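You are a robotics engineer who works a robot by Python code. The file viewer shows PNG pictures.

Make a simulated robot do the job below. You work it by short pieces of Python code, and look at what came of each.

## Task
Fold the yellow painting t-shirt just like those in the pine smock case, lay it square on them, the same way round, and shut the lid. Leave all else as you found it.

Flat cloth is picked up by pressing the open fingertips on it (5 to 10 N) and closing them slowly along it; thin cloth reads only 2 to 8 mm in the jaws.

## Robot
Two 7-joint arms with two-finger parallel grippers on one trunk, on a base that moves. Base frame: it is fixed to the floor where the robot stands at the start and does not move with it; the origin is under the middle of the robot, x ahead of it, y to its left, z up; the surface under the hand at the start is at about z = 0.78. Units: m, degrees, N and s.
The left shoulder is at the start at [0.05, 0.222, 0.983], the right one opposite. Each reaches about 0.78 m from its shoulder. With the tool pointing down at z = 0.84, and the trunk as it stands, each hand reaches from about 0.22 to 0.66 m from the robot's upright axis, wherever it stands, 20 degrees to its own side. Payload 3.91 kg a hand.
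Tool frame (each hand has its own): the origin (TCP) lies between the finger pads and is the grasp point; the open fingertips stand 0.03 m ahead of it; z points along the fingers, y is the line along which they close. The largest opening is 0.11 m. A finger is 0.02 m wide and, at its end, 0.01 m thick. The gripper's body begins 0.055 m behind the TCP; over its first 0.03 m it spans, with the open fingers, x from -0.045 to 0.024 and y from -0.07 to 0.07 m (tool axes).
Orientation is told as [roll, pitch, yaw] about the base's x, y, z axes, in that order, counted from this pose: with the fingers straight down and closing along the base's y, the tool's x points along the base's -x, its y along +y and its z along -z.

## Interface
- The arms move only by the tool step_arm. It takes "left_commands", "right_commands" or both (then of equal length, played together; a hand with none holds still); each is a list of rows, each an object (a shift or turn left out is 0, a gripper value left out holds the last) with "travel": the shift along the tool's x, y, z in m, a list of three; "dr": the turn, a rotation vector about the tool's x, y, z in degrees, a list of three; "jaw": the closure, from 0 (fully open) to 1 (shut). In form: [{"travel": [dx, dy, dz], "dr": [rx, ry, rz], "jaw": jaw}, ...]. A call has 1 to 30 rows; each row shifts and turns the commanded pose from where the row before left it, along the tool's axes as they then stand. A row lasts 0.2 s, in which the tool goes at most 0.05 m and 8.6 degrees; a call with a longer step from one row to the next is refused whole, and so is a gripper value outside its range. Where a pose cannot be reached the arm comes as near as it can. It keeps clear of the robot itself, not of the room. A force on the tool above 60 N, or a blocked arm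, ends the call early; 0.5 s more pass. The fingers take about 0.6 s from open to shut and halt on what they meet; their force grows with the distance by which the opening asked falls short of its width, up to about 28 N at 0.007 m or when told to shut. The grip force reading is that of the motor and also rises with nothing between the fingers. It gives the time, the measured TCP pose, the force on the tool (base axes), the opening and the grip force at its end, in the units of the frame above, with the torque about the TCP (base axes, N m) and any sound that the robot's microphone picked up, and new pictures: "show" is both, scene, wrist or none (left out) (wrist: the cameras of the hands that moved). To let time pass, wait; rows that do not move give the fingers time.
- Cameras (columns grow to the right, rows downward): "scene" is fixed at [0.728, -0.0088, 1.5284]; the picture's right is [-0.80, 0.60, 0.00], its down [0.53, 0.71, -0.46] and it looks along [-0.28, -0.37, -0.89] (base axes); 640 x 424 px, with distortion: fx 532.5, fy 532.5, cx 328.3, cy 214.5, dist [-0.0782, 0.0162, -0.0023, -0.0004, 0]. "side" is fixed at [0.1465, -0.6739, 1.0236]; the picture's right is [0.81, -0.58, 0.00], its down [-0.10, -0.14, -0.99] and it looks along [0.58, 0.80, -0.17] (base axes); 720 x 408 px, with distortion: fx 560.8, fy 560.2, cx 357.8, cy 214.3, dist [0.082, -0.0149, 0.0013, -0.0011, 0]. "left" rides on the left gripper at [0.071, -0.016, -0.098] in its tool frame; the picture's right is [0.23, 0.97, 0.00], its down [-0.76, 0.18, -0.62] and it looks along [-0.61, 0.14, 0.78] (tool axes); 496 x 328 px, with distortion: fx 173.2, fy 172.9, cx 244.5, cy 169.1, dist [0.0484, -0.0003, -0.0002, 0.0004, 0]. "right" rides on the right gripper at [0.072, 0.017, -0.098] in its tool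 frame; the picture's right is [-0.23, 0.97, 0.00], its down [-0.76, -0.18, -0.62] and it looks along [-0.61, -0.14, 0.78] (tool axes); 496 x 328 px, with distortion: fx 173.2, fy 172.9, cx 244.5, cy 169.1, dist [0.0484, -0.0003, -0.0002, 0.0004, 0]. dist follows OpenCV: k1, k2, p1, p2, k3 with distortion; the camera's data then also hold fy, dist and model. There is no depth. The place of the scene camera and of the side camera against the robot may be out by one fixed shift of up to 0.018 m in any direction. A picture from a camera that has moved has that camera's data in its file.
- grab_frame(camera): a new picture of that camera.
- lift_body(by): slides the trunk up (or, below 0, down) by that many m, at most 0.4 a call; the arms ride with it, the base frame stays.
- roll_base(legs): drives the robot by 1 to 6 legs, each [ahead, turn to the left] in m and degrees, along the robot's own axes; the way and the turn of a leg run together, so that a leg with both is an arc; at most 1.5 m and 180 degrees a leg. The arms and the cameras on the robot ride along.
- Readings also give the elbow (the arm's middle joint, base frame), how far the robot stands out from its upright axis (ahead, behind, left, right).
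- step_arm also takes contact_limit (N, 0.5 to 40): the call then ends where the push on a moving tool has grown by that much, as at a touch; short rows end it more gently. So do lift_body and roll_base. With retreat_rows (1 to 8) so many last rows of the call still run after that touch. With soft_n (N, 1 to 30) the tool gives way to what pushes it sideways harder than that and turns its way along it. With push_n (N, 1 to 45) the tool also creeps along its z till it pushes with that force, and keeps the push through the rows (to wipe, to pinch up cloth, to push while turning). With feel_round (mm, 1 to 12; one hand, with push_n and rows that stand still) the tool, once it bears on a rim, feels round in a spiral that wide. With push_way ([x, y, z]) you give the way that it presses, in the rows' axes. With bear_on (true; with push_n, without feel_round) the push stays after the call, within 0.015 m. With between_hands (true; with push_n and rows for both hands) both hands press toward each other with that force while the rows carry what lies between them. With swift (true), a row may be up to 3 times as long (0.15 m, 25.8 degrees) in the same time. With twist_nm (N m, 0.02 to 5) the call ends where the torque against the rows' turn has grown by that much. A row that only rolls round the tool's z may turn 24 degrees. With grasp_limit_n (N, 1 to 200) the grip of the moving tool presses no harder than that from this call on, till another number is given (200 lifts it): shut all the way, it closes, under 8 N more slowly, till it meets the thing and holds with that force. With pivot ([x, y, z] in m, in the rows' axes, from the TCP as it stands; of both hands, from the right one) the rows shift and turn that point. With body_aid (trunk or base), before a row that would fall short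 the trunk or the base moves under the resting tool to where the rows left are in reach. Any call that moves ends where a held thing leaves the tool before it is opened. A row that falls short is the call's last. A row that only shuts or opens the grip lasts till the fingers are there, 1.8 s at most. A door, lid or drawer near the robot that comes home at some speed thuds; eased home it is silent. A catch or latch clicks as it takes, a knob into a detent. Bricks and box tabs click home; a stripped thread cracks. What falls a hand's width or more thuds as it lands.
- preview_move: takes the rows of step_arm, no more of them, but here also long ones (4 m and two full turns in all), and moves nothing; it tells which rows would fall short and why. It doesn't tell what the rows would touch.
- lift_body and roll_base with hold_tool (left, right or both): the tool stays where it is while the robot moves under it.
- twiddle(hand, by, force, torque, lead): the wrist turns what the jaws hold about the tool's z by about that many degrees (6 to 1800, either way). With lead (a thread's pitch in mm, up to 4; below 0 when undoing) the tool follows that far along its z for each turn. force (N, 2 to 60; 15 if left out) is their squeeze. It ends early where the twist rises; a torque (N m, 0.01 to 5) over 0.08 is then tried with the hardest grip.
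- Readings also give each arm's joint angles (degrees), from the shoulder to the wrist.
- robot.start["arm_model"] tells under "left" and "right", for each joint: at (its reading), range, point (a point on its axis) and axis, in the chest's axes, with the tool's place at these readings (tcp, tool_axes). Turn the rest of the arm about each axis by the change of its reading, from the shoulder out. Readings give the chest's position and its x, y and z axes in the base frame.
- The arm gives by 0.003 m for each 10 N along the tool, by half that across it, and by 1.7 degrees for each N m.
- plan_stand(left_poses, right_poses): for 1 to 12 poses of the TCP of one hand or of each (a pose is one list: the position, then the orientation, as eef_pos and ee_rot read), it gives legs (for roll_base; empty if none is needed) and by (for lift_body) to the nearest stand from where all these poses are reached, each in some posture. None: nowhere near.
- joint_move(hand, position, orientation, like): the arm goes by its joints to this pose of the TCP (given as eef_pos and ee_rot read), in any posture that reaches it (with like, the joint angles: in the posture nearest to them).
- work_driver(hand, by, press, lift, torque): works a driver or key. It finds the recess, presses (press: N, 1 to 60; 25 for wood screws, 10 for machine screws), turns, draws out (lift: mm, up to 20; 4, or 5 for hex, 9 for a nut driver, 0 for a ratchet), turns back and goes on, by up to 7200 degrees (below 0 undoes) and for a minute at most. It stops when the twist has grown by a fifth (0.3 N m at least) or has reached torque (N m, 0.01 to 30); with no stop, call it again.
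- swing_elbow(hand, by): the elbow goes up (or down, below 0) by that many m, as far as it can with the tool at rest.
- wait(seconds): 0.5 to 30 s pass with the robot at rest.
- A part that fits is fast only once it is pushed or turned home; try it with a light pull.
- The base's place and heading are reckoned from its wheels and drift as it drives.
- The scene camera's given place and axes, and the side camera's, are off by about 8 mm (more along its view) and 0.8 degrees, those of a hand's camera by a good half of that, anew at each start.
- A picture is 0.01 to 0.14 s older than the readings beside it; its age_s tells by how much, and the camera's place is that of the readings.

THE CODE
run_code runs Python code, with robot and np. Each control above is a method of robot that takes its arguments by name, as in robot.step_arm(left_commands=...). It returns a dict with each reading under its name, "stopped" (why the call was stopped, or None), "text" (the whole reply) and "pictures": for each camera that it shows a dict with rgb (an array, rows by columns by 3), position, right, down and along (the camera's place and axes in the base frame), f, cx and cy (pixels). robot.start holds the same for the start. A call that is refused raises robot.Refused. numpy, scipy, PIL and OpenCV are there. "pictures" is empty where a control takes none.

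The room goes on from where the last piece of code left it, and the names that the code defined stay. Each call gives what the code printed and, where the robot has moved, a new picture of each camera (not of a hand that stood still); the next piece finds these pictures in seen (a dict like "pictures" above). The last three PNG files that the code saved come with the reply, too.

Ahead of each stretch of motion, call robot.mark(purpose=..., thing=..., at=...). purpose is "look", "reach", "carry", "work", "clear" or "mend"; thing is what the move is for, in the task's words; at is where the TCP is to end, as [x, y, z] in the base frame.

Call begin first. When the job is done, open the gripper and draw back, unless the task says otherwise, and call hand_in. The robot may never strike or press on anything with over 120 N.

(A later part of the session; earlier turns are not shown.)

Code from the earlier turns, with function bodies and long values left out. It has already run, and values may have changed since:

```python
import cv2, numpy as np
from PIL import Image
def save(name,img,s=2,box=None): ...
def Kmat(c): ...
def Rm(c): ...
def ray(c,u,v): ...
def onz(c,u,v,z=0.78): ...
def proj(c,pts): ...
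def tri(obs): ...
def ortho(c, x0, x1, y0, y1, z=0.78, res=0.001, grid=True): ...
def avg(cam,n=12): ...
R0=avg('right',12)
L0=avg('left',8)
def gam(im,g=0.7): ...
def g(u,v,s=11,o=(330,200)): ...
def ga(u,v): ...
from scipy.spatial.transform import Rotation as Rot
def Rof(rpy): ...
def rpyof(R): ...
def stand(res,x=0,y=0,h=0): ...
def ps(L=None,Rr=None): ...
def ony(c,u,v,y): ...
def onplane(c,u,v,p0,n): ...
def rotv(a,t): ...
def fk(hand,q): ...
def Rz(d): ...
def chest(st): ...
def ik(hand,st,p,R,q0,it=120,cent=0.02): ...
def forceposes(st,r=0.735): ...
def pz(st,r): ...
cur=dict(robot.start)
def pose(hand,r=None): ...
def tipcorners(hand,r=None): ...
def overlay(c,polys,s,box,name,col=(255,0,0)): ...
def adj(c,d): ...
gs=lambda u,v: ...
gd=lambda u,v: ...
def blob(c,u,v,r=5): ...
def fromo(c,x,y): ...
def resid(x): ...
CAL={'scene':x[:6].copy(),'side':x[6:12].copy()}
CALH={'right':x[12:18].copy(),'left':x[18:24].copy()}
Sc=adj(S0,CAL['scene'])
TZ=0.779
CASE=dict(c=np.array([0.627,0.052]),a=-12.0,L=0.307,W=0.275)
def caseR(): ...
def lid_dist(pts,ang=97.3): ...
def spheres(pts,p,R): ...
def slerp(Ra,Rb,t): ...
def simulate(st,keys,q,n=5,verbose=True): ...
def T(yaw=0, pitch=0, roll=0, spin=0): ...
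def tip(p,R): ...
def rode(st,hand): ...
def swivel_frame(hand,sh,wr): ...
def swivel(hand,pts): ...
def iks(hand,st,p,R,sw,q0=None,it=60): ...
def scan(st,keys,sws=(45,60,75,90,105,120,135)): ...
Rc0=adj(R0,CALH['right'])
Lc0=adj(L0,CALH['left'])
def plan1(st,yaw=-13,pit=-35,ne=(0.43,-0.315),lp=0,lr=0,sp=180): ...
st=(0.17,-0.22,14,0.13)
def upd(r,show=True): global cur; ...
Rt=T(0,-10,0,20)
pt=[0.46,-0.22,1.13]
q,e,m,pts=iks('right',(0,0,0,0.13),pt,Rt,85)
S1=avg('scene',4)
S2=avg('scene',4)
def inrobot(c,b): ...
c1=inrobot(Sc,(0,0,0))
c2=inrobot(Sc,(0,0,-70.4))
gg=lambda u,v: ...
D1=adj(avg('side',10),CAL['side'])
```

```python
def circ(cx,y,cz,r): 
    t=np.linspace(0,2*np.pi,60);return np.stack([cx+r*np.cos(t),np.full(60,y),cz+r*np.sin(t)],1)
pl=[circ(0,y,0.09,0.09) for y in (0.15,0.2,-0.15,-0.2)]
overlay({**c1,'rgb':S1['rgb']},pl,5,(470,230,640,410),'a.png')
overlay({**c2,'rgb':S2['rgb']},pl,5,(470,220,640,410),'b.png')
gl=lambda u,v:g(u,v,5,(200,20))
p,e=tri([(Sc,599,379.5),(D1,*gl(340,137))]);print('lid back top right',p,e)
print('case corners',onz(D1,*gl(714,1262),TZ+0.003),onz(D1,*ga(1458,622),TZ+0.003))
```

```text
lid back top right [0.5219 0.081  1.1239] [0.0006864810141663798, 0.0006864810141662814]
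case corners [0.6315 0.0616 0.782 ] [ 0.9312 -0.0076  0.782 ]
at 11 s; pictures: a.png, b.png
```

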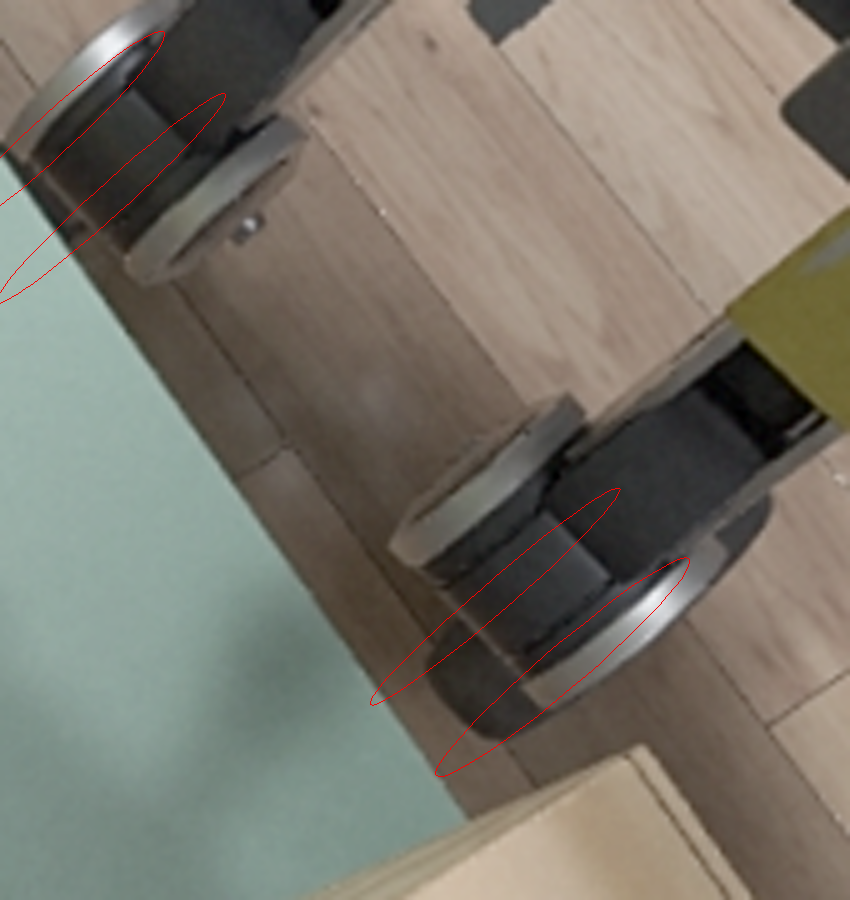

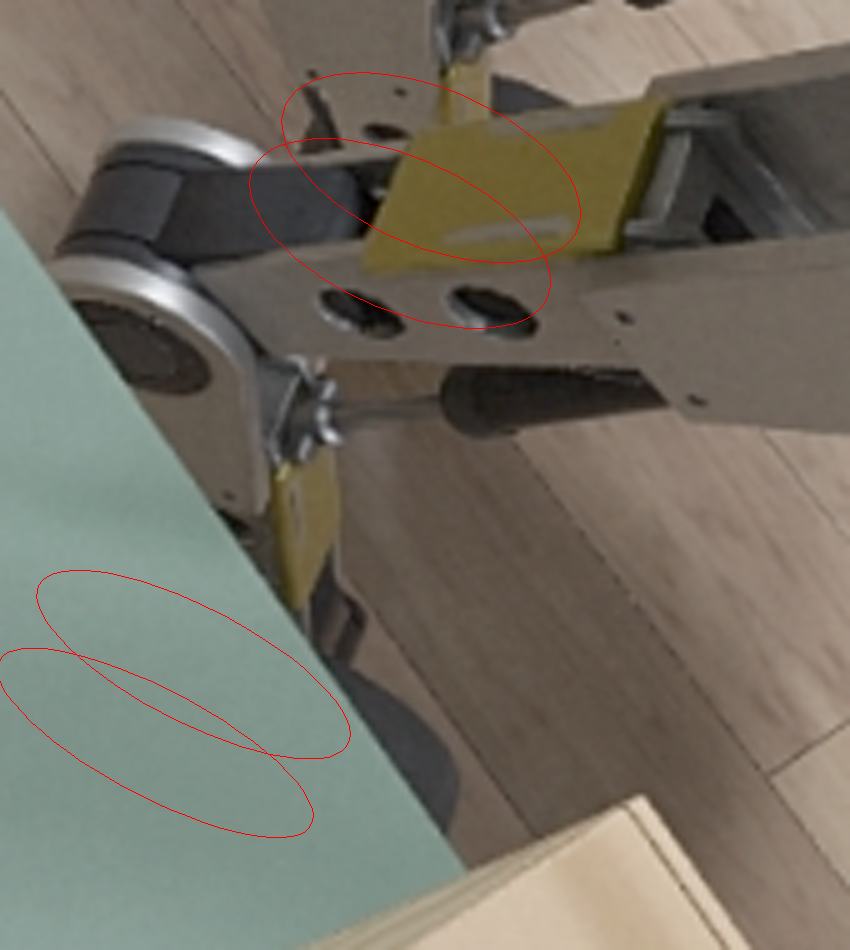

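```python
CASE.update(c=np.array([0.631,0.059]),a=-12.5)
robot.mark(purpose='reach',thing='yellow painting t-shirt',at=[0.87,-0.157,0.81])
upd(robot.roll_base(legs=[[0.245,0],[0,81]]));
```

```text
t 16.2 stopped None base [0.0824, -0.2307, 11.6] chest [0.0836, -0.2324, 1.1129] out [0.5, 0.29, 0.36, 0.49]
  left [0.47, -0.1141, 1.1025] [-0.1, 0.1, 11.4] F [-1.4, 0.8, -0.5] gap 0.11 gf 0.1 el [0.343, 0.127, 1.196] q [106, 19, -75, 92, -74, 108, -102]
  right [0.5781, -0.3563, 1.1303] [-3.6, -9.5, 31.7] F [-0.1, 0.9, 0.4] gap 0.11 gf 0.1 el [0.402, -0.597, 1.23] q [122, 46, -95, 94, -74, 100, -151]
at 16 s; pictures: scene, right, left, side
```

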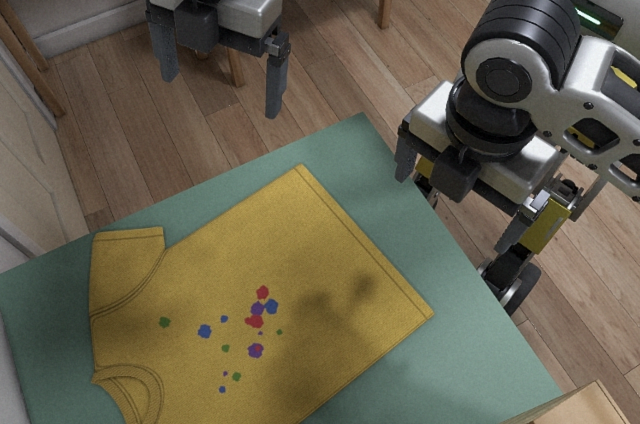

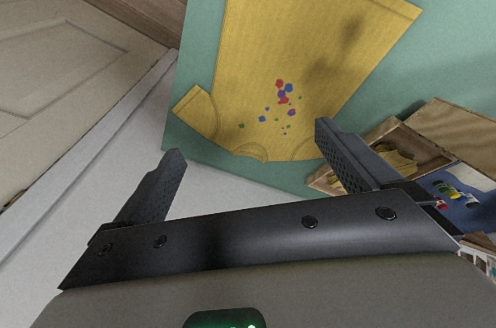

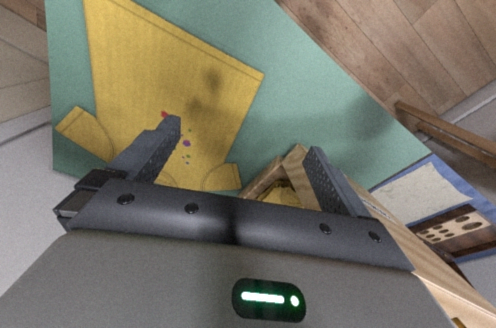

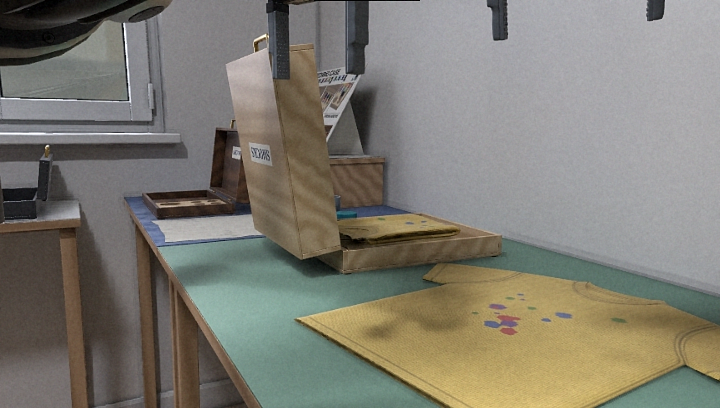

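```python
def fixed(cam,n=4): return adj(avg(cam,n),CAL[cam])
S3=fixed('scene');D3=fixed('side')
polys=list(tipcorners('left'))+list(tipcorners('right'))
overlay(D3,polys,3.5,(250,0,690,100),'a.png')
overlay(S3,polys,3.5,(130,30,560,280),'b.png')
```

```text
at 16 s; pictures: a.png, b.png
```

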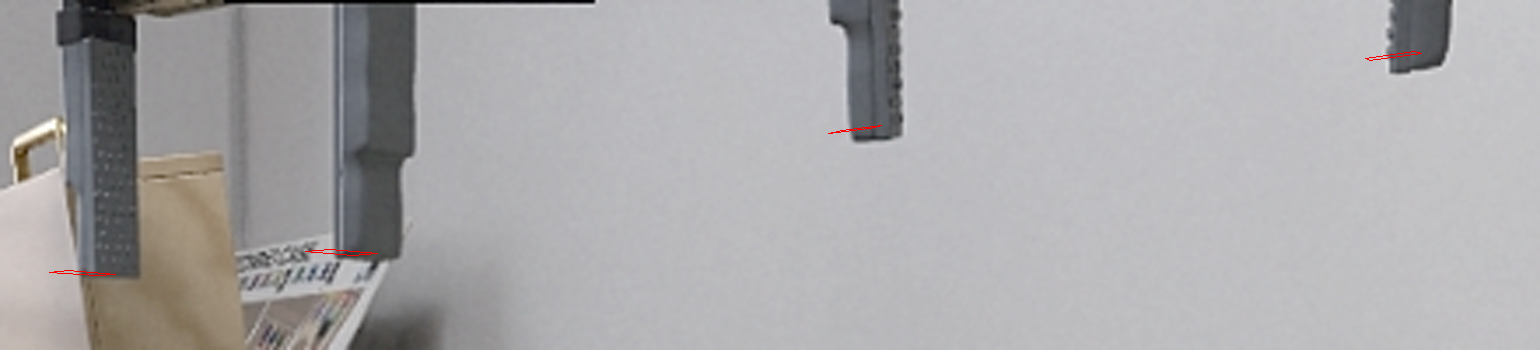

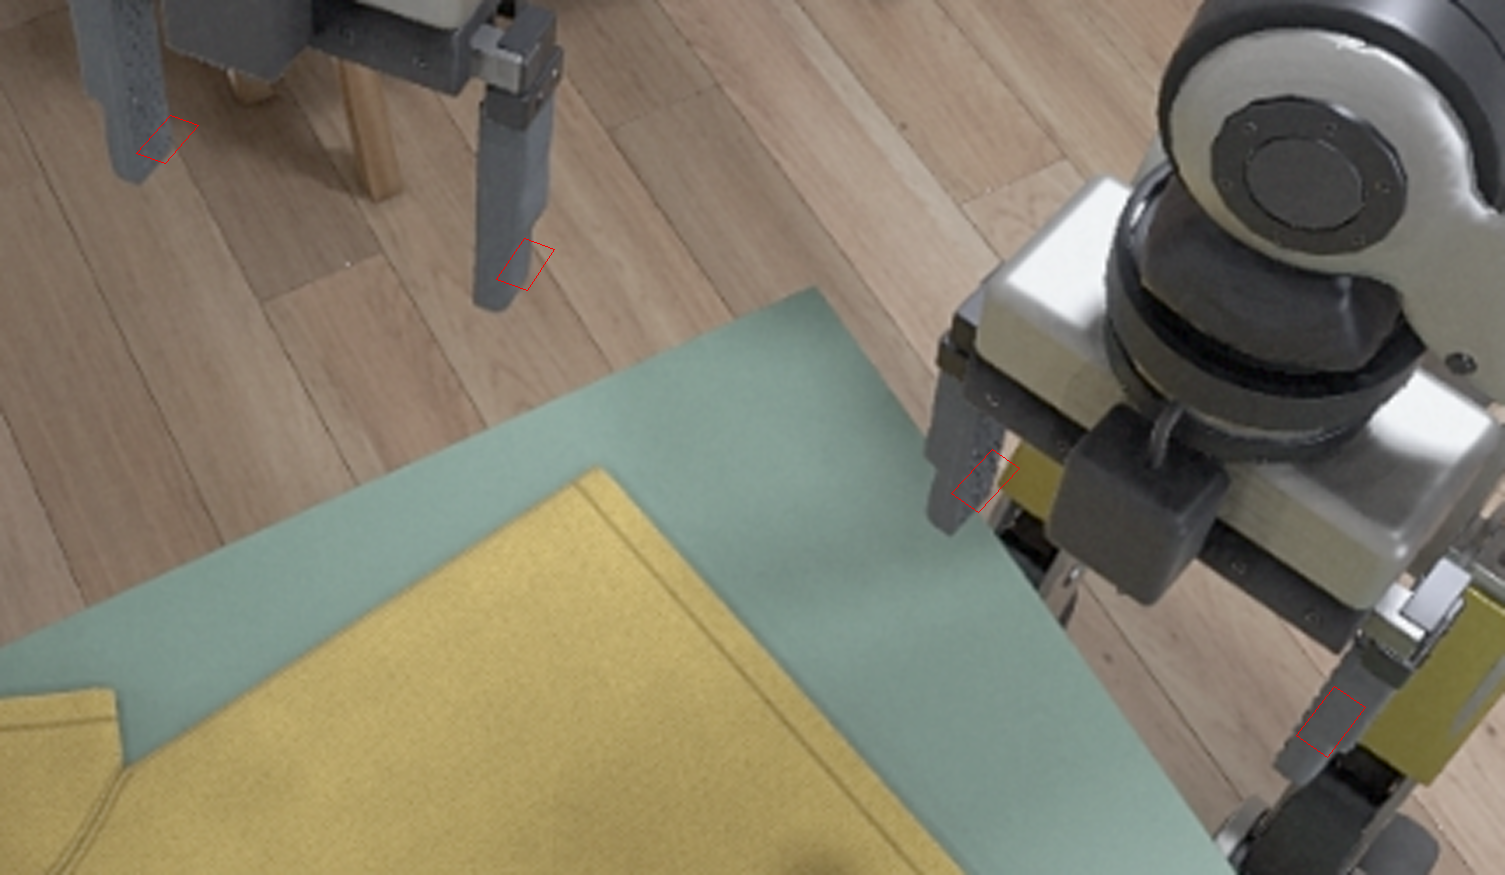

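```python
upd(robot.roll_base(legs=[[0.088,0]]));
S3=fixed('scene');D3=fixed('side')
polys=list(tipcorners('left'))+list(tipcorners('right'))
overlay(D3,polys,3.5,(300,0,720,110),'a.png')
overlay(S3,polys,3.5,(40,80,470,340),'b.png')
```

```text
t 17.8 stopped stopped in leg 1: the robot was blocked (the scanner: something stands in the base's way); the commanded pose is now the measured one base [0.0824, -0.2307, 11.6] chest [0.0836, -0.2323, 1.1129] out [0.5, 0.29, 0.36, 0.49]
  left [0.4699, -0.1138, 1.1025] [-0.1, 0.1, 11.5] F [-1.6, 1.0, -0.6] gap 0.11 gf 0.0 el [0.343, 0.127, 1.196] q [106, 19, -75, 92, -74, 108, -102]
  right [0.5781, -0.356, 1.1303] [-3.6, -9.5, 31.7] F [0.2, 0.5, 1.0] gap 0.11 gf 0.0 el [0.402, -0.597, 1.23] q [122, 46, -95, 94, -74, 100, -151]
  > stops so far: 1
  > stopped in leg 1: the robot was blocked (the scanner: something stands in the base's way); the commanded pose is now the measured one
at 18 s; pictures: scene, side, a.png, b.png
```

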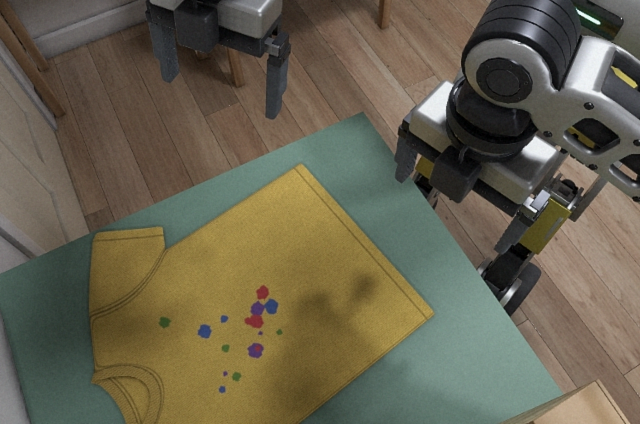

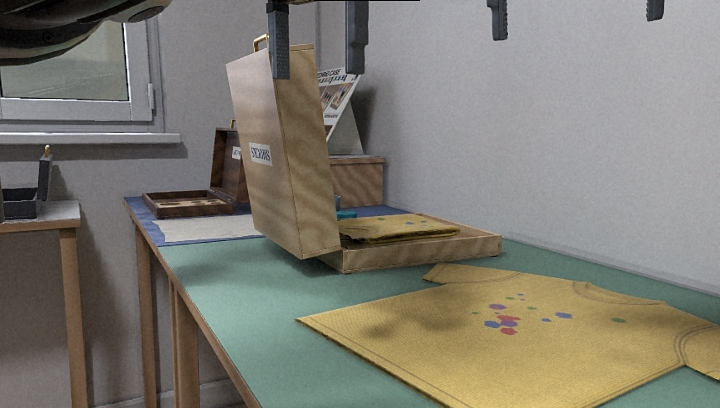

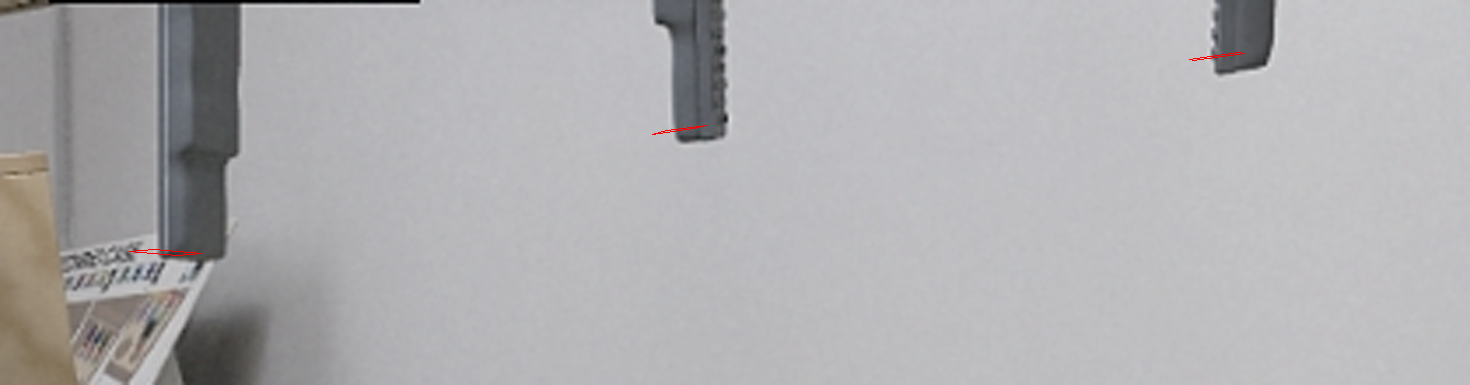

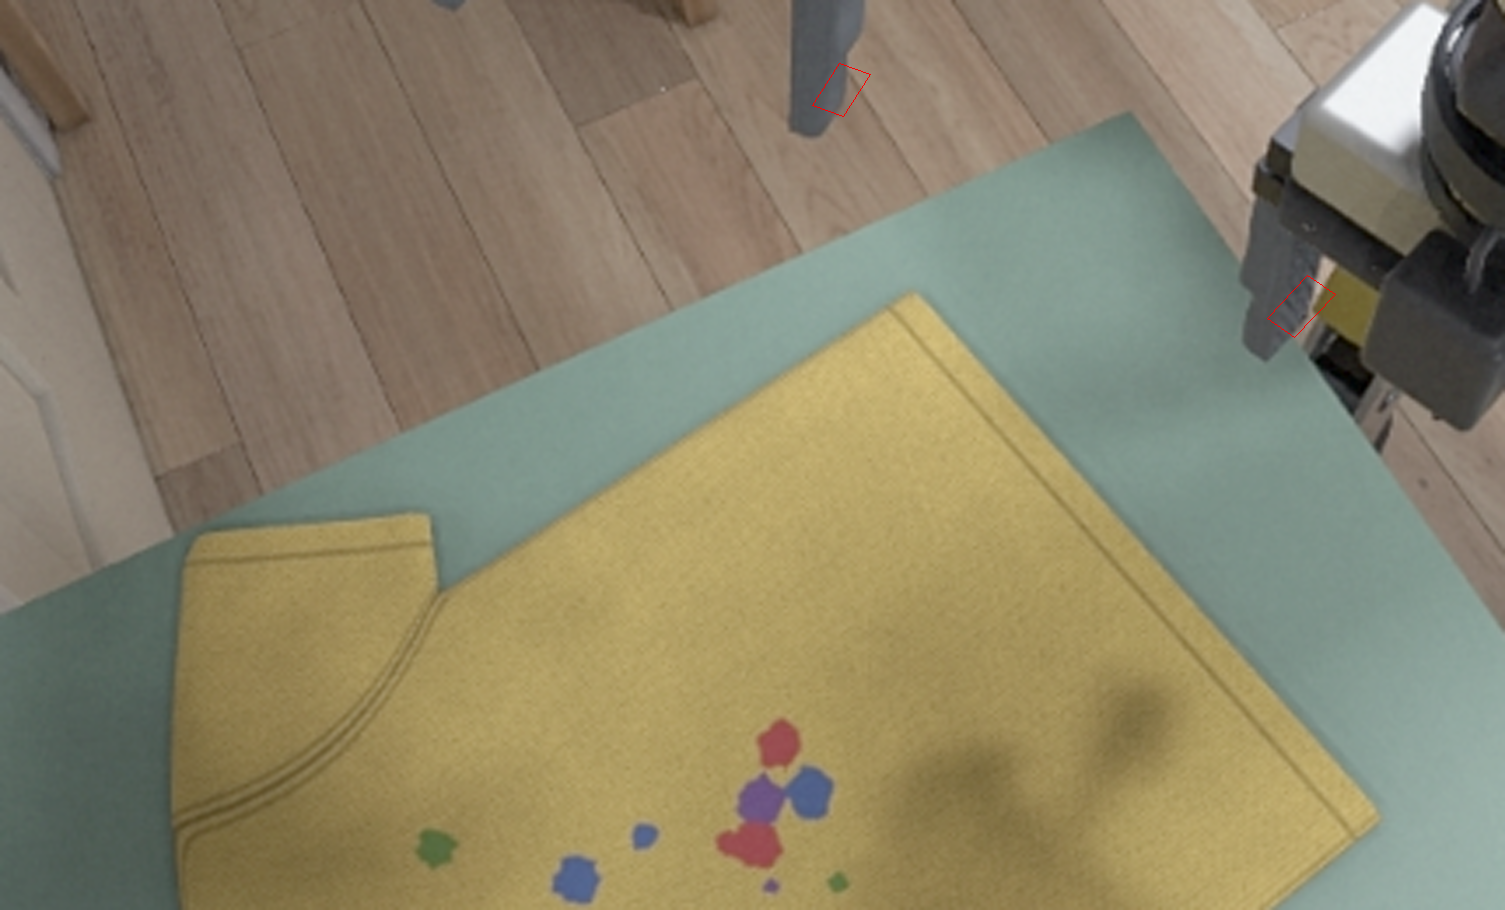

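```python
def plan1(yaw=-16,pit=-40,ne=(0.385,-0.285),lp=0,lr=0):
    ax=Rz(yaw)[:,0];ay=Rz(yaw)[:,1];ne=np.r_[ne,0.79];fe=ne+0.383*ax;fh=fe+0.35*ay+[0,0,0.34]
    nh=ne+0.28*ay+[0,0,0.34];nh=fh+(nh-fh)/np.linalg.norm(nh-fh)*0.383;yh=np.degrees(np.arctan2(*(fh-nh)[1::-1]))
    print('fe',fe,'fh',fh,'nh',nh,yh)
    return [('pinch',dict(left=tip([0.482,-0.157,0.78],T(0,lp)),right=tip([0.865,-0.157,0.78],T(0,pit)))),
    ('hang',dict(left=tip(nh,T(yh,lp)),right=tip(fh,T(yh,pit,40)))),
    ('end',dict(left=tip(ne,T(yaw,lp,lr)),right=tip(fe,T(yaw,pit,15)))),
    ('pinch2',dict(left=tip(ne+0.24*ay,T(yaw,lp)),right=tip(ne+0.32*ax+0.30*ay,T(yaw,pit)))),
    ('end2',dict(left=tip(ne+0.09*ay,T(yaw,lp)),right=tip(ne+0.32*ax+0.03*ay,T(yaw,pit))))]
k=plan1()
for st in [(0.13,-0.16,13,0.13),(0.13,-0.16,10,0.10),(0.145,-0.145,8,0.13),(0.115,-0.175,15,0.10),(0.094,-0.231,20,0.10)]:
    print(st,np.hypot(st[0]-0.341,st[1]+0.391));scan(st,k)
```

```text
fe [ 0.7532 -0.3906  0.79  ] fh [ 0.8496 -0.0541  1.13  ] nh [ 0.4685 -0.0165  1.13  ] -5.642504081763319
(0.13, -0.16, 13, 0.13) 0.3128609914962235
pinch   | L  10/ 7  16/ 5  20/ 4  23/ 5  24/ 7  14/ 9   6/11 d0.434 | R   9/19  24/19  33/19  31/19  20/19   9/19   0/19 d0.562
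hang    | L  20/10  21/10  13/10   3/10  -7/10 -17/ 9 -29/ 6 d0.423 | R  15/15  30/15  38/15  38/15  37/15  34/15  25/15 d0.538
end     | L -11/15  -6/11  -2/ 9   0/ 9   2/10   2/12   1/16 d0.448 | R  -6/39  12/39  17/39  16/39  14/39  10/39   5/39 d0.410
pinch2  | L  12/ 6  22/ 5  31/ 6  31/ 6  21/ 7  10/ 8   0/ 9 d0.360 | R  10/ 6  20/ 6  23/ 6  24/ 6  12/ 6   0/ 6 -11/ 6 d0.543
end2    | L   3/11   9/ 6  14/ 4  17/ 5  19/ 8  12/11   2/14 d0.401 | R  -3/31  12/31  17/31  12/31   6/31  -1/31  -8/31 d0.375
(0.13, -0.16, 10, 0.1) 0.3128609914962235
pinch   | L  14/ 7  20/ 4  25/ 4  27/ 4  21/ 6  10/ 8   1/10 d0.417 | R  10/19  24/19  28/19  29/19  23/19  12/19   0/19 d0.565
hang    | L  17/10  17/10   9/10   0/10  -9/10 -20/ 8 -30/ 5 d0.431 | R  18/15  28/15  30/15  30/15  29/15  27/15  23/15 d0.558
end     | L  -6/14  -2/10   1/ 8   3/ 8   4/ 9   4/11   1/15 d0.435 | R  -6/39  11/39  23/39  21/39  17/39  13/39   7/39 d0.409
pinch2  | L  13/ 6  23/ 5  27/ 6  27/ 6  18/ 7   6/ 8  -4/ 9 d0.341 | R  11/ 6  16/ 6  19/ 6  21/ 6  14/ 6   2/ 6 -10/ 6 d0.546
end2    | L   7/10  13/ 5  17/ 3  20/ 4  19/ 6   8/ 9  -1/13 d0.385 | R  -1/31  13/31  22/31  16/31  10/31   2/31  -6/31 d0.374
(0.145, -0.145, 8, 0.13) 0.3145345767956204
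pinch   | L  12/ 5  19/ 2  24/ 1  27/ 2  24/ 4  13/ 7   4/ 9 d0.414 | R   9/19  23/19  29/19  30/19  20/19  10/19   0/19 d0.562
hang    | L  16/10  22/10  13/10   3/10  -6/ 9 -17/ 6 -29/ 3 d0.399 | R  17/15  32/15  34/15  34/15  33/15  30/15  25/15 d0.538
end     | L -10/14  -5/10  -1/ 7   1/ 7   3/ 8   3/10   3/13 d0.441 | R  -4/39  13/39  18/39  17/39  14/39  11/39   6/39 d0.414
pinch2  | L  11/ 4  21/ 3  25/ 4  25/ 5  21/ 6   9/ 7   0/ 9 d0.334 | R  10/ 6  16/ 6  19/ 6  21/ 6  12/ 6   0/ 6 -11/ 6 d0.541
end2    | L   4/ 9  10/ 4  15/ 1  18/ 2  20/ 4  11/ 7   1/11 d0.387 | R  -1/31  13/31  17/31  12/31   6/31   0/31  -8/31 d0.377
(0.115, -0.175, 15, 0.1) 0.31262117650600707
pinch   | L  11/ 9  17/ 7  21/ 7  24/ 7  21/ 8  11/10   3/12 d0.439 | R  10/19  25/19  33/19  34/19  22/19  11/19   0/19 d0.565
hang    | L  21/10  16/10   8/10   0/10  -9/10 -19/10 -30/ 8 d0.456 | R  15/15  30/15  34/15  34/15  33/15  31/15  26/15 d0.558
end     | L  -8/16  -3/12   0/10   2/10   3/11   2/14   1/17 d0.444 | R  -8/39   9/39  22/39  20/39  17/39  12/39   7/39 d0.406
pinch2  | L  14/ 7  24/ 7  34/ 7  31/ 7  19/ 8   7/ 9  -2/ 9 d0.369 | R  11/ 6  20/ 6  23/ 6  24/ 6  14/ 6   2/ 6 -10/ 6 d0.548
end2    | L   6/12  12/ 8  16/ 7  18/ 8  19/10   9/12   0/16 d0.401 | R  -3/31  11/31  22/31  16/31   9/31   2/31  -6/31 d0.373
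(0.094, -0.231, 20, 0.1) 0.2942940706164499
pinch   | L  14/12  19/11  24/11  26/11  22/12  12/13   4/15 d0.452 | R   5/19   5/19   5/19   5/19   5/19   5/19   3/19 d0.588
hang    | L  14/10  15/10   8/10   0/10  -9/10 -18/10 -28/10 d0.484 | R  15/15  21/15  21/15  22/15  22/15  22/15  21/15 d0.581
end     | L  -2/18   2/15   5/13   8/13   8/15   8/17   1/21 d0.431 | R  -7/39  10/39  22/39  19/39  14/39   9/39   3/39 d0.411
pinch2  | L  12/ 9  24/ 9  37/ 9  31/ 9  19/ 9   8/ 9  -1/ 9 d0.396 | R  10/ 6  12/ 6  14/ 6  14/ 6  14/ 6   3/ 6 -10/ 6 d0.580
end2    | L  11/15  16/12  21/12  23/13  19/15   9/17   0/19 d0.402 | R  -1/31  13/31  25/31  18/31  10/31   1/31  -8/31 d0.388
at 18 s; pictures: none, as the robot has not moved
```

```python
p0,Rr0=pose('right',robot.start)
HC={}
for h,c in (('right',Rc0),('left',Lc0)):
    p0,Rr0=pose(h,robot.start);HC[h]={k:Rr0.T@np.array(c[k]) for k in ('right','down','along')};HC[h]['position']=Rr0.T@(np.array(c['position'])-p0)
def handcam(h,p,R,rgb=None):
    c={k:v for k,v in (R0 if h=='right' else L0).items() if k not in('rgbf',)}
    for k in ('right','down','along'): c[k]=R@HC[h][k]
    c['position']=p+R@HC[h]['position']
    if rgb is not None: c['rgb']=rgb
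    return c
mask=np.zeros((328,496),np.uint8)
for pl in ([(0,328),(60,288),(90,228),(410,185),(478,252),(496,260),(496,328)],[(110,228),(168,148),(190,150),(190,170),(165,222)],[(314,116),(335,115),(425,185),(350,198),(314,142)]):
    cv2.fillPoly(mask,[np.array(pl,np.int32)],255)
dt=cv2.distanceTransform(255-mask,cv2.DIST_L2,3)
def casept(u,v,z): return np.r_[CASE['c'],0]+caseR()@np.array([u,v,0])+[0,0,z]
pile=np.array([casept(u,v,0.83) for u in np.linspace(0.02,0.29,5) for v in np.linspace(0.02,0.25,5)])
st=(0.094,-0.231,23.5,0.13);o,Rc=chest(st);sh=o+Rc@np.array([0.05,-0.222,0])
rng=np.random.default_rng(0);best=[]
for i in range(40000):
    p=rng.uniform([0.62,-0.2,0.93],[0.85,0.05,1.12]);a=rng.uniform([-50,0,-110],[0,65,60]);R=T(0,*a)
    if np.linalg.norm(p-0.19*R[:,2]-sh)>0.562: continue
    c=handcam('right',p,R)
    if ((pile-c['position'])@c['along']).min()<0.05: continue
    uv=proj(c,pile)
    if uv.min()<8 or uv[:,0].max()>488 or uv[:,1].max()>320: continue
    if dt[uv[:,1].astype(int),uv[:,0].astype(int)].min()<4: continue
    d=np.linalg.norm(pile[12]-c['position']);best.append(((c['position'][2]-0.83)/d**3,p,a,c['position']))
best.sort(key=lambda b:-b[0])
for lo,hi in ((-110,-60),(-60,-20),(-20,20),(20,60)):
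    for b in [b for b in best if lo<b[2][2]<hi][:2]: print(round(b[0],1),np.round(b[1],3),np.round(b[2]),np.round(b[3],3))
```

```text
6.6 [ 0.708 -0.006  0.93 ] [-44.  51. -86.] [ 0.65  -0.018  1.035]
6.6 [ 0.764 -0.012  1.015] [-19.  43. -87.] [ 0.746 -0.023  1.133]
5.7 [0.702 0.046 1.033] [-14.  41. -25.] [0.621 0.029 1.121]
5.6 [ 0.756 -0.022  0.985] [-14.  62. -44.] [ 0.693 -0.065  1.078]
5.4 [0.711 0.026 1.016] [-9. 43. -1.] [ 0.625 -0.018  1.088]
4.9 [ 0.711 -0.007  0.984] [-11.  53. -15.] [ 0.629 -0.051  1.06 ]
4.1 [ 0.689 -0.011  0.998] [-16.  26.  28.] [ 0.594 -0.06   1.053]
3.9 [0.653 0.031 1.042] [-23.  19.  41.] [ 0.556 -0.022  1.089]
at 18 s; pictures: none, as the robot has not moved
```

```python
DR=np.array([0.011,0.0,0.0])   # true = reckoned turned by DR[2] about the base, shifted by DR[:2]
def W(p,R=None):
    b=np.r_[cur['robot x, y, heading'][:2],0];Q=Rz(DR[2]);q=Q@(np.array(p,float)-b)+b+np.r_[DR[:2],0]
    return q if R is None else (q,Q@R)
def Winv(p):
    b=np.r_[cur['robot x, y, heading'][:2],0];return Rz(-DR[2])@(np.array(p,float)-b-np.r_[DR[:2],0])+b
def pose(hand,r=None):
    if r is not None: return np.array(r[hand+'_eef_pos'],float),Rof(r[hand+'_ee_rot'])
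    return W(cur[hand+'_eef_pos'],Rof(cur[hand+'_ee_rot']))
def tipof(hand): p,R=pose(hand);return p+0.03*R[:,2]
def stnow():
    c=W(cur['chest position']);return (c[0],c[1],cur['robot x, y, heading'][2]+DR[2],c[2]-0.983)
def mark(purpose,thing,at): robot.mark(purpose=purpose,thing=thing,at=[round(float(a),3) for a in Winv(at)])
def J(gap): return float(np.clip(1-gap/0.11,0,1))
def rows_from(hand,poses,jaws=None):
    p,R=pose(hand);rows=[]
    for i,(q,Q) in enumerate(poses):
        row={'travel':(R.T@(q-p)).tolist(),'dr':np.degrees(Rot.from_matrix(R.T@Q).as_rotvec()).tolist()}
        if jaws is not None and jaws[i] is not None: row['jaw']=float(jaws[i])
        rows.append(row);p,R=q,Q
    return rows
from scipy.interpolate import PchipInterpolator
def path(hand,way,n,ts=None,ease=0.6):
    P_=[pose(hand)]+list(way)
    if ts is None:
        d=np.cumsum([0]+[max(np.linalg.norm(b[0]-a[0]),0.3*np.linalg.norm(Rot.from_matrix(a[1].T@b[1]).as_rotvec()),1e-4) for a,b in zip(P_,P_[1:])]);ts=d/d[-1]
    else: ts=np.r_[0,ts]
    s=np.linspace(0,1,n+1)[1:];s=(1-ease)*s+ease*(3*s*s-2*s**3)
    f=PchipInterpolator(ts,np.array([a[0] for a in P_]));out=[]
    for t in s:
        i=min(np.searchsorted(ts,t-1e-9)-1,len(ts)-2);i=max(i,0)
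        out.append((f(t),slerp(P_[i][1],P_[i+1][1],(t-ts[i])/(ts[i+1]-ts[i]))))
    return out
def build(L=None,R=None,n=None,jl=None,jr=None,v=0.04,w=7.5,ts=None,ease=0.6):
    ns=range(2,31) if n is None else [n]
    for k in ns:
        kw={};ok=True
        for h,way,j in (('left',L,jl),('right',R,jr)):
            if way is None: continue
            jaws=None if j is None else ([j]*k if np.isscalar(j) else j(k))
            rows=rows_from(h,path(h,way,k,ts,ease),jaws);kw[h+'_commands']=rows
            ok&=max(np.linalg.norm(r['travel']) for r in rows)<=v and max(np.linalg.norm(r['dr']) for r in rows)<=w
        if ok: break
    return kw
def prev(kw):
    t=robot.preview_move(**kw)['text'];print(len(list(kw.values())[0]),'rows:',t);return t
def go(kw,**o): return upd(robot.step_arm(**kw,**o))
def clearance():
    st=stnow();o,Rc=chest(st);sp={}
    for h in ('left','right'):
        t,Rt,pts,axs=fk(h,cur[h+'_joint angles']);pts=(Rc@pts.T).T+o;sp[h]=spheres(pts,*pose(h))
        print(' ',h,'tip',tipof(h),'swivel %.0f lid %.3f'%(swivel(h,pts),(lid_dist(sp[h][:,:3])-sp[h][:,3]).min()))
    print('  arms %.3f'%(np.linalg.norm(sp['left'][:,None,:3]-sp['right'][None,:,:3],axis=2)-sp['left'][:,None,3]-sp['right'][None,:,3]).min())
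upd(robot.roll_base(legs=[[0,11.5]]))
clearance()
look=(np.array([0.745,-0.03,1.0]),T(0,-14,52,-40))
kw=build(L=[tip([0.482,-0.157,0.87],T())],R=[look],jl=J(0.05))
prev(kw)
```

```text
t 19.1 stopped None base [0.0864, -0.233, 23.1] chest [0.0836, -0.2326, 1.1129] out [0.5, 0.29, 0.36, 0.49]
  left [0.4382, -0.0396, 1.1026] [-0.1, 0.1, 23.0] F [-1.3, 0.0, -0.8] gap 0.11 gf 0.1 el [0.266, 0.171, 1.196] q [106, 19, -75, 92, -74, 108, -102]
  right [0.5926, -0.2551, 1.1301] [-3.6, -9.4, 43.2] F [-0.2, 0.4, 0.9] gap 0.11 gf 0.0 el [0.469, -0.526, 1.229] q [122, 46, -95, 94, -74, 100, -151]
  > stops so far: 1
  left tip [ 0.4492 -0.0397  1.0726] swivel 93 lid 0.101
  right tip [ 0.6085 -0.2531  1.1006] swivel 86 lid 0.271
  arms 0.115
18 rows: every row is in reach
at 19 s; pictures: scene, right, left, side
```

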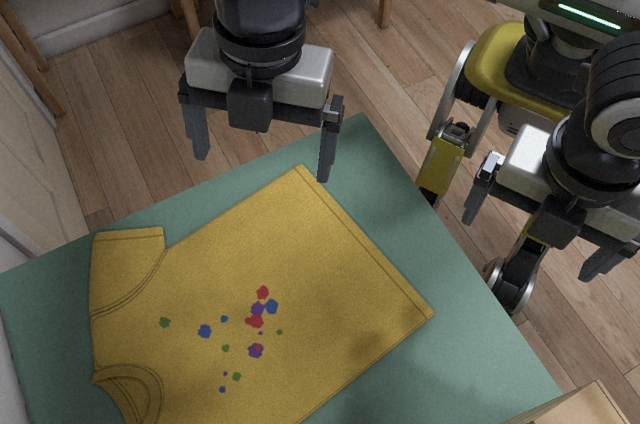

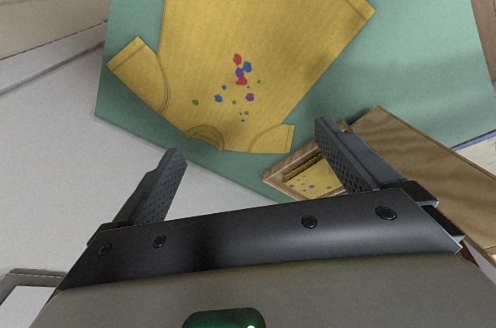

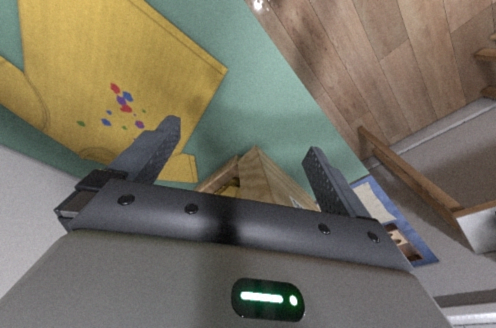

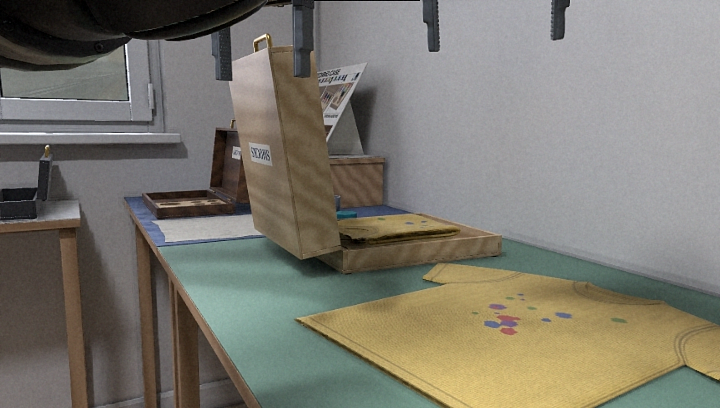

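```python
def hcam(h,n=6):
    c=avg(h,n);o=handcam(h,*pose(h),c['rgb']);o['rgbf']=c['rgbf'];o['raw']=pose(h,cur);o['hand']=h;return o
Ra=hcam('right');La=hcam('left');Sa=fixed('scene');Da=fixed('side');cura=dict(cur)
mark('look','shirts in the pine smock case',look[0])
go(kw);clearance()
Rb=hcam('right',12);Lb=hcam('left');Sb=fixed('scene');Db=fixed('side');curb=dict(cur)
save('a.png',gam(Rb['rgbf']),3)
Image.fromarray(ortho(Rb,0.6,1.02,-0.05,0.37,z=0.83,res=0.0004,grid=True)).save('b.png')
```

```text
t 23.1 stopped None base [0.0864, -0.2329, 23.1] chest [0.0836, -0.2322, 1.1116] out [0.74, 0.29, 0.29, 0.39]
  left [0.4711, -0.1563, 0.9002] [0.2, 0.2, 0.2] F [-0.2, -0.7, 1.2] gap 0.0498 gf 0.0 el [0.324, 0.09, 1.117] q [91, 0, -96, 86, -88, 85, -117]
  right [0.7342, -0.0294, 1.0] [49.6, 23.2, -35.9] F [-1.7, 0.5, -2.4] gap 0.11 gf 0.1 el [0.515, -0.405, 1.119] q [92, 25, -93, 59, -67, 38, -87]
  > left joints allow a turn about the tool's z of: [50.0, -290.0]
  > right joints allow a turn about the tool's z of: [300.0, -80.0]
  > stops so far: 1
  left tip [ 0.482  -0.1562  0.8702] swivel 85 lid 0.113
  right tip [ 0.7524 -0.0064  0.9821] swivel 87 lid 0.126
  arms 0.087
at 23 s; pictures: scene, right, left, side, a.png, b.png
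```

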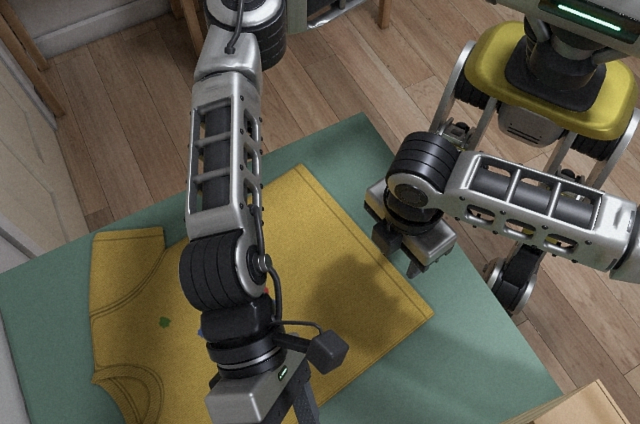

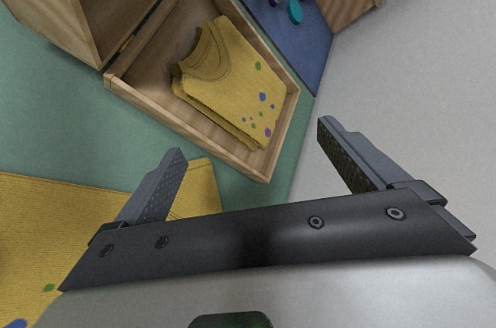

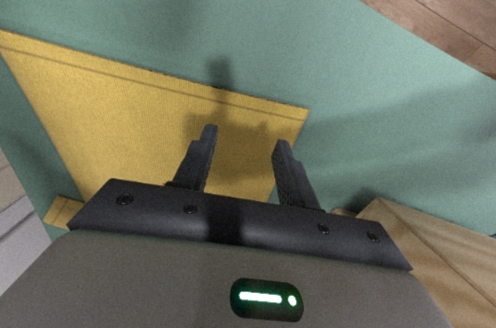

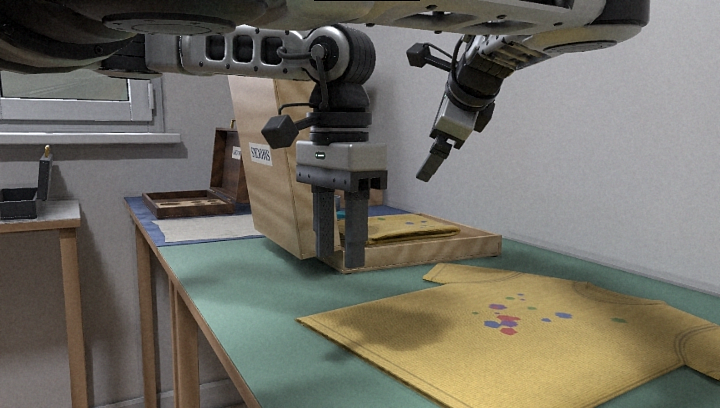

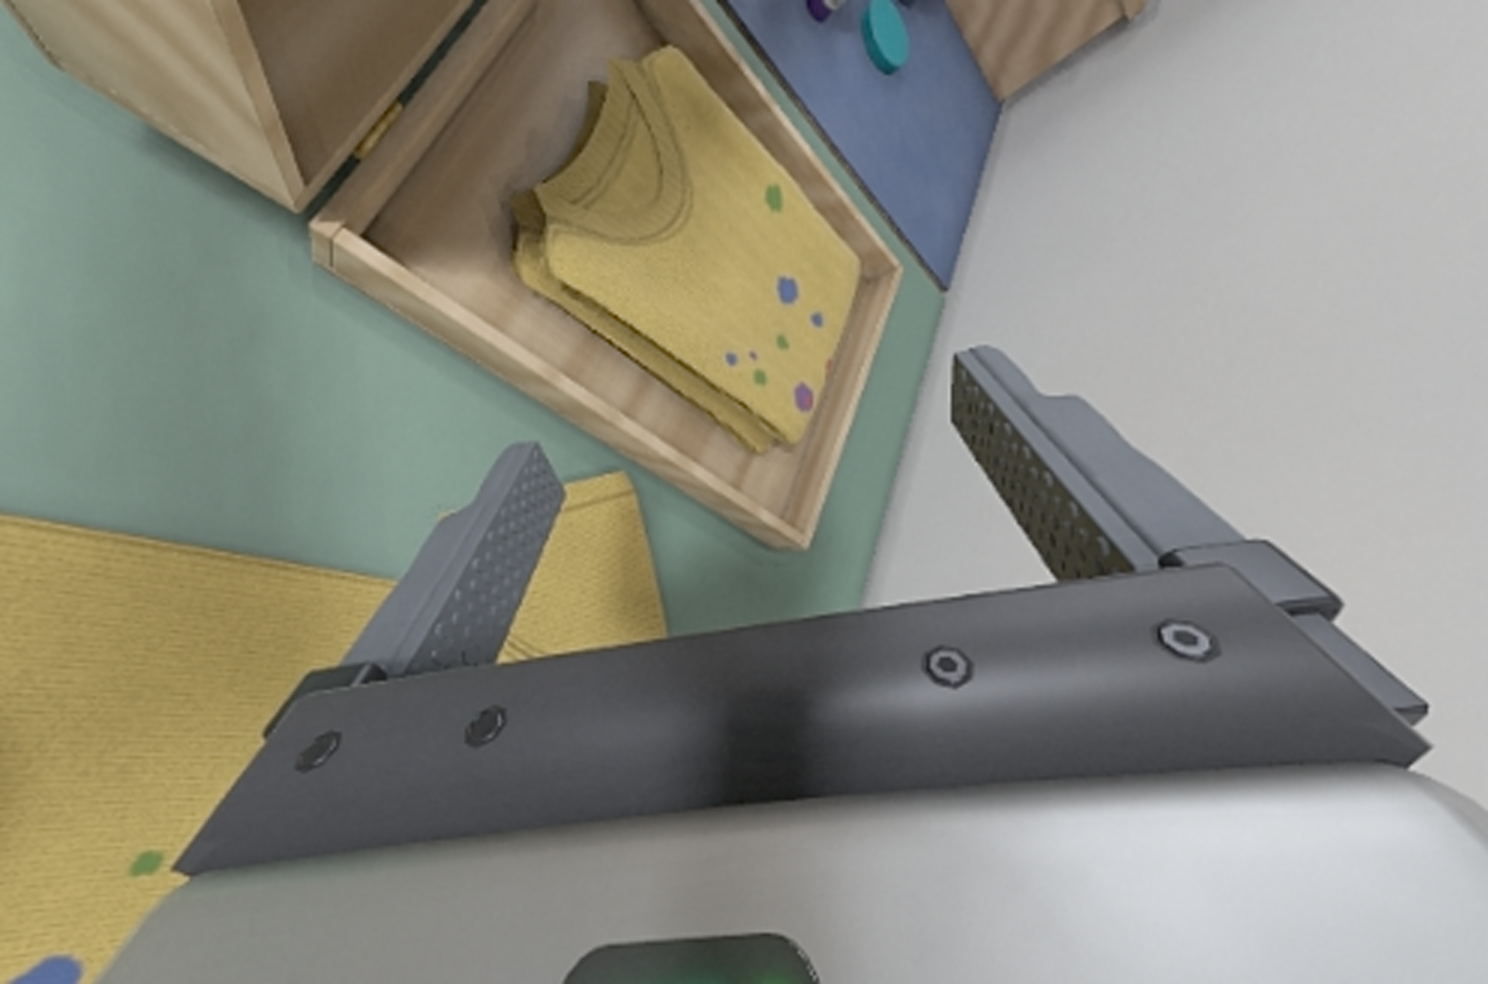

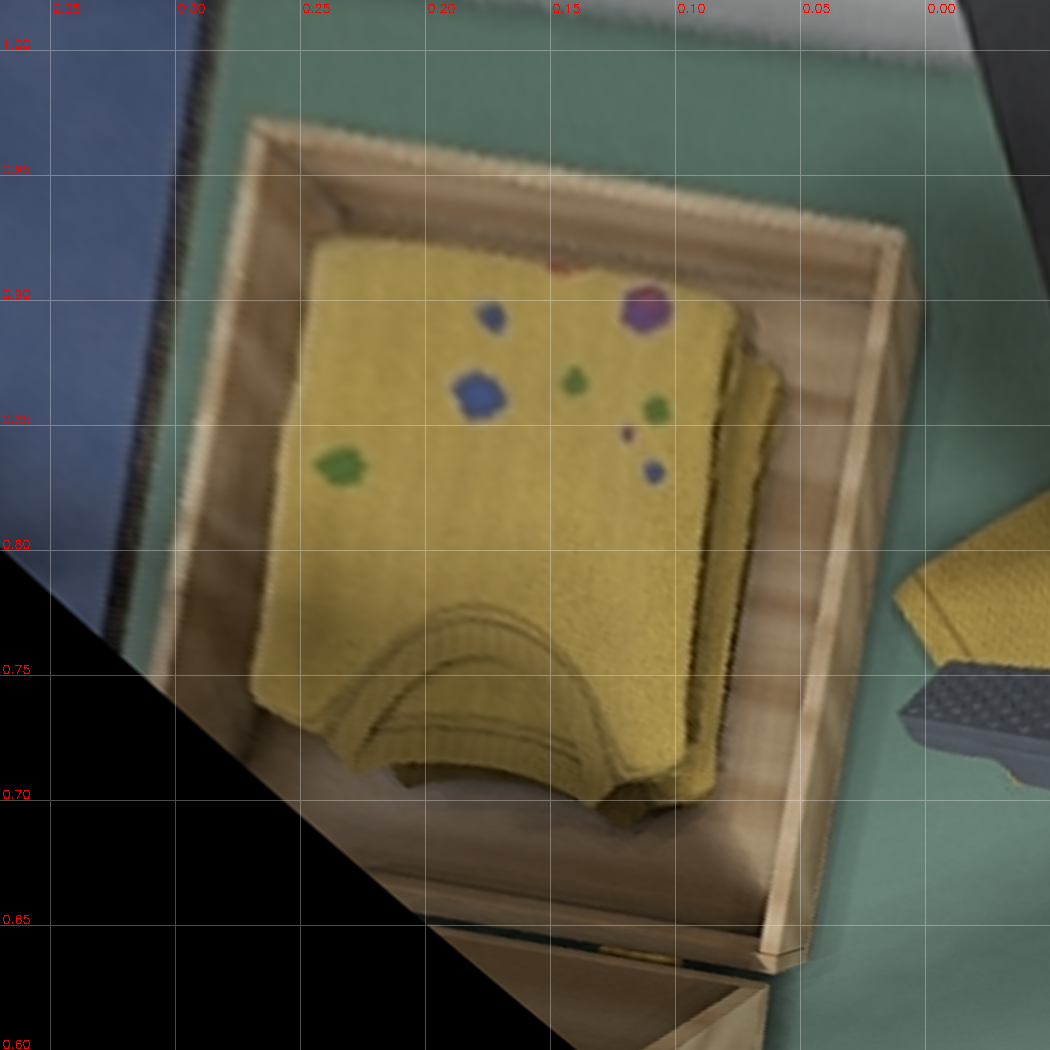

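```python
ZC=0.781
spotpx=dict(A=(164.5,322,8),B=(204.5,331,9),C=(224,318.8,6),D=(225.5,348,6),E=(236.5,376.5,7),G=(222,389.5,6),H=(279.5,332,5),P=(255.5,350.5,10))
SP={k:onz(Sc,*blob(Sc,*v),ZC) for k,v in spotpx.items()}
SP['hemL']=np.array([0.4665,-0.0770,ZC]);SP['hemR']=np.array([0.4662,-0.4065,ZC])
print(SP)
def draw(c,pts,s,name,box=None):
    box=box or (0,0,c['rgb'].shape[1],c['rgb'].shape[0])
    im=cv2.resize(np.ascontiguousarray(gam(c['rgb'])[box[1]:box[3],box[0]:box[2]]),None,fx=s,fy=s,interpolation=cv2.INTER_CUBIC)
    for p in pts:
        u,v=(proj(c,p)[0]-np.array(box[:2])+.5)*s-.5
        if abs(u)<5000 and abs(v)<5000: cv2.drawMarker(im,(int(round(u)),int(round(v))),(255,0,0),cv2.MARKER_CROSS,9,1)
    Image.fromarray(im).save(name)
draw(Ra,SP.values(),5,'a.png',(100,0,400,210))
draw(La,SP.values(),5,'b.png',(0,0,300,210))
draw(Lb,SP.values(),4,'c.png',(0,0,360,210))
```

```text
{'A': array([ 0.7876, -0.3082,  0.781 ]), 'B': array([ 0.7477, -0.2608,  0.781 ]), 'C': array([ 0.7152, -0.2595,  0.781 ]), 'D': array([ 0.7369, -0.2219,  0.781 ]), 'E': array([ 0.7466, -0.1791,  0.781 ]), 'G': array([ 0.7722, -0.1763,  0.781 ]), 'H': array([ 0.6623, -0.1942,  0.781 ]), 'P': array([ 0.7051, -0.1932,  0.781 ]), 'hemL': array([ 0.4665, -0.077 ,  0.781 ]), 'hemR': array([ 0.4662, -0.4065,  0.781 ])}
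at 23 s; pictures: a.png, b.png, c.png
```

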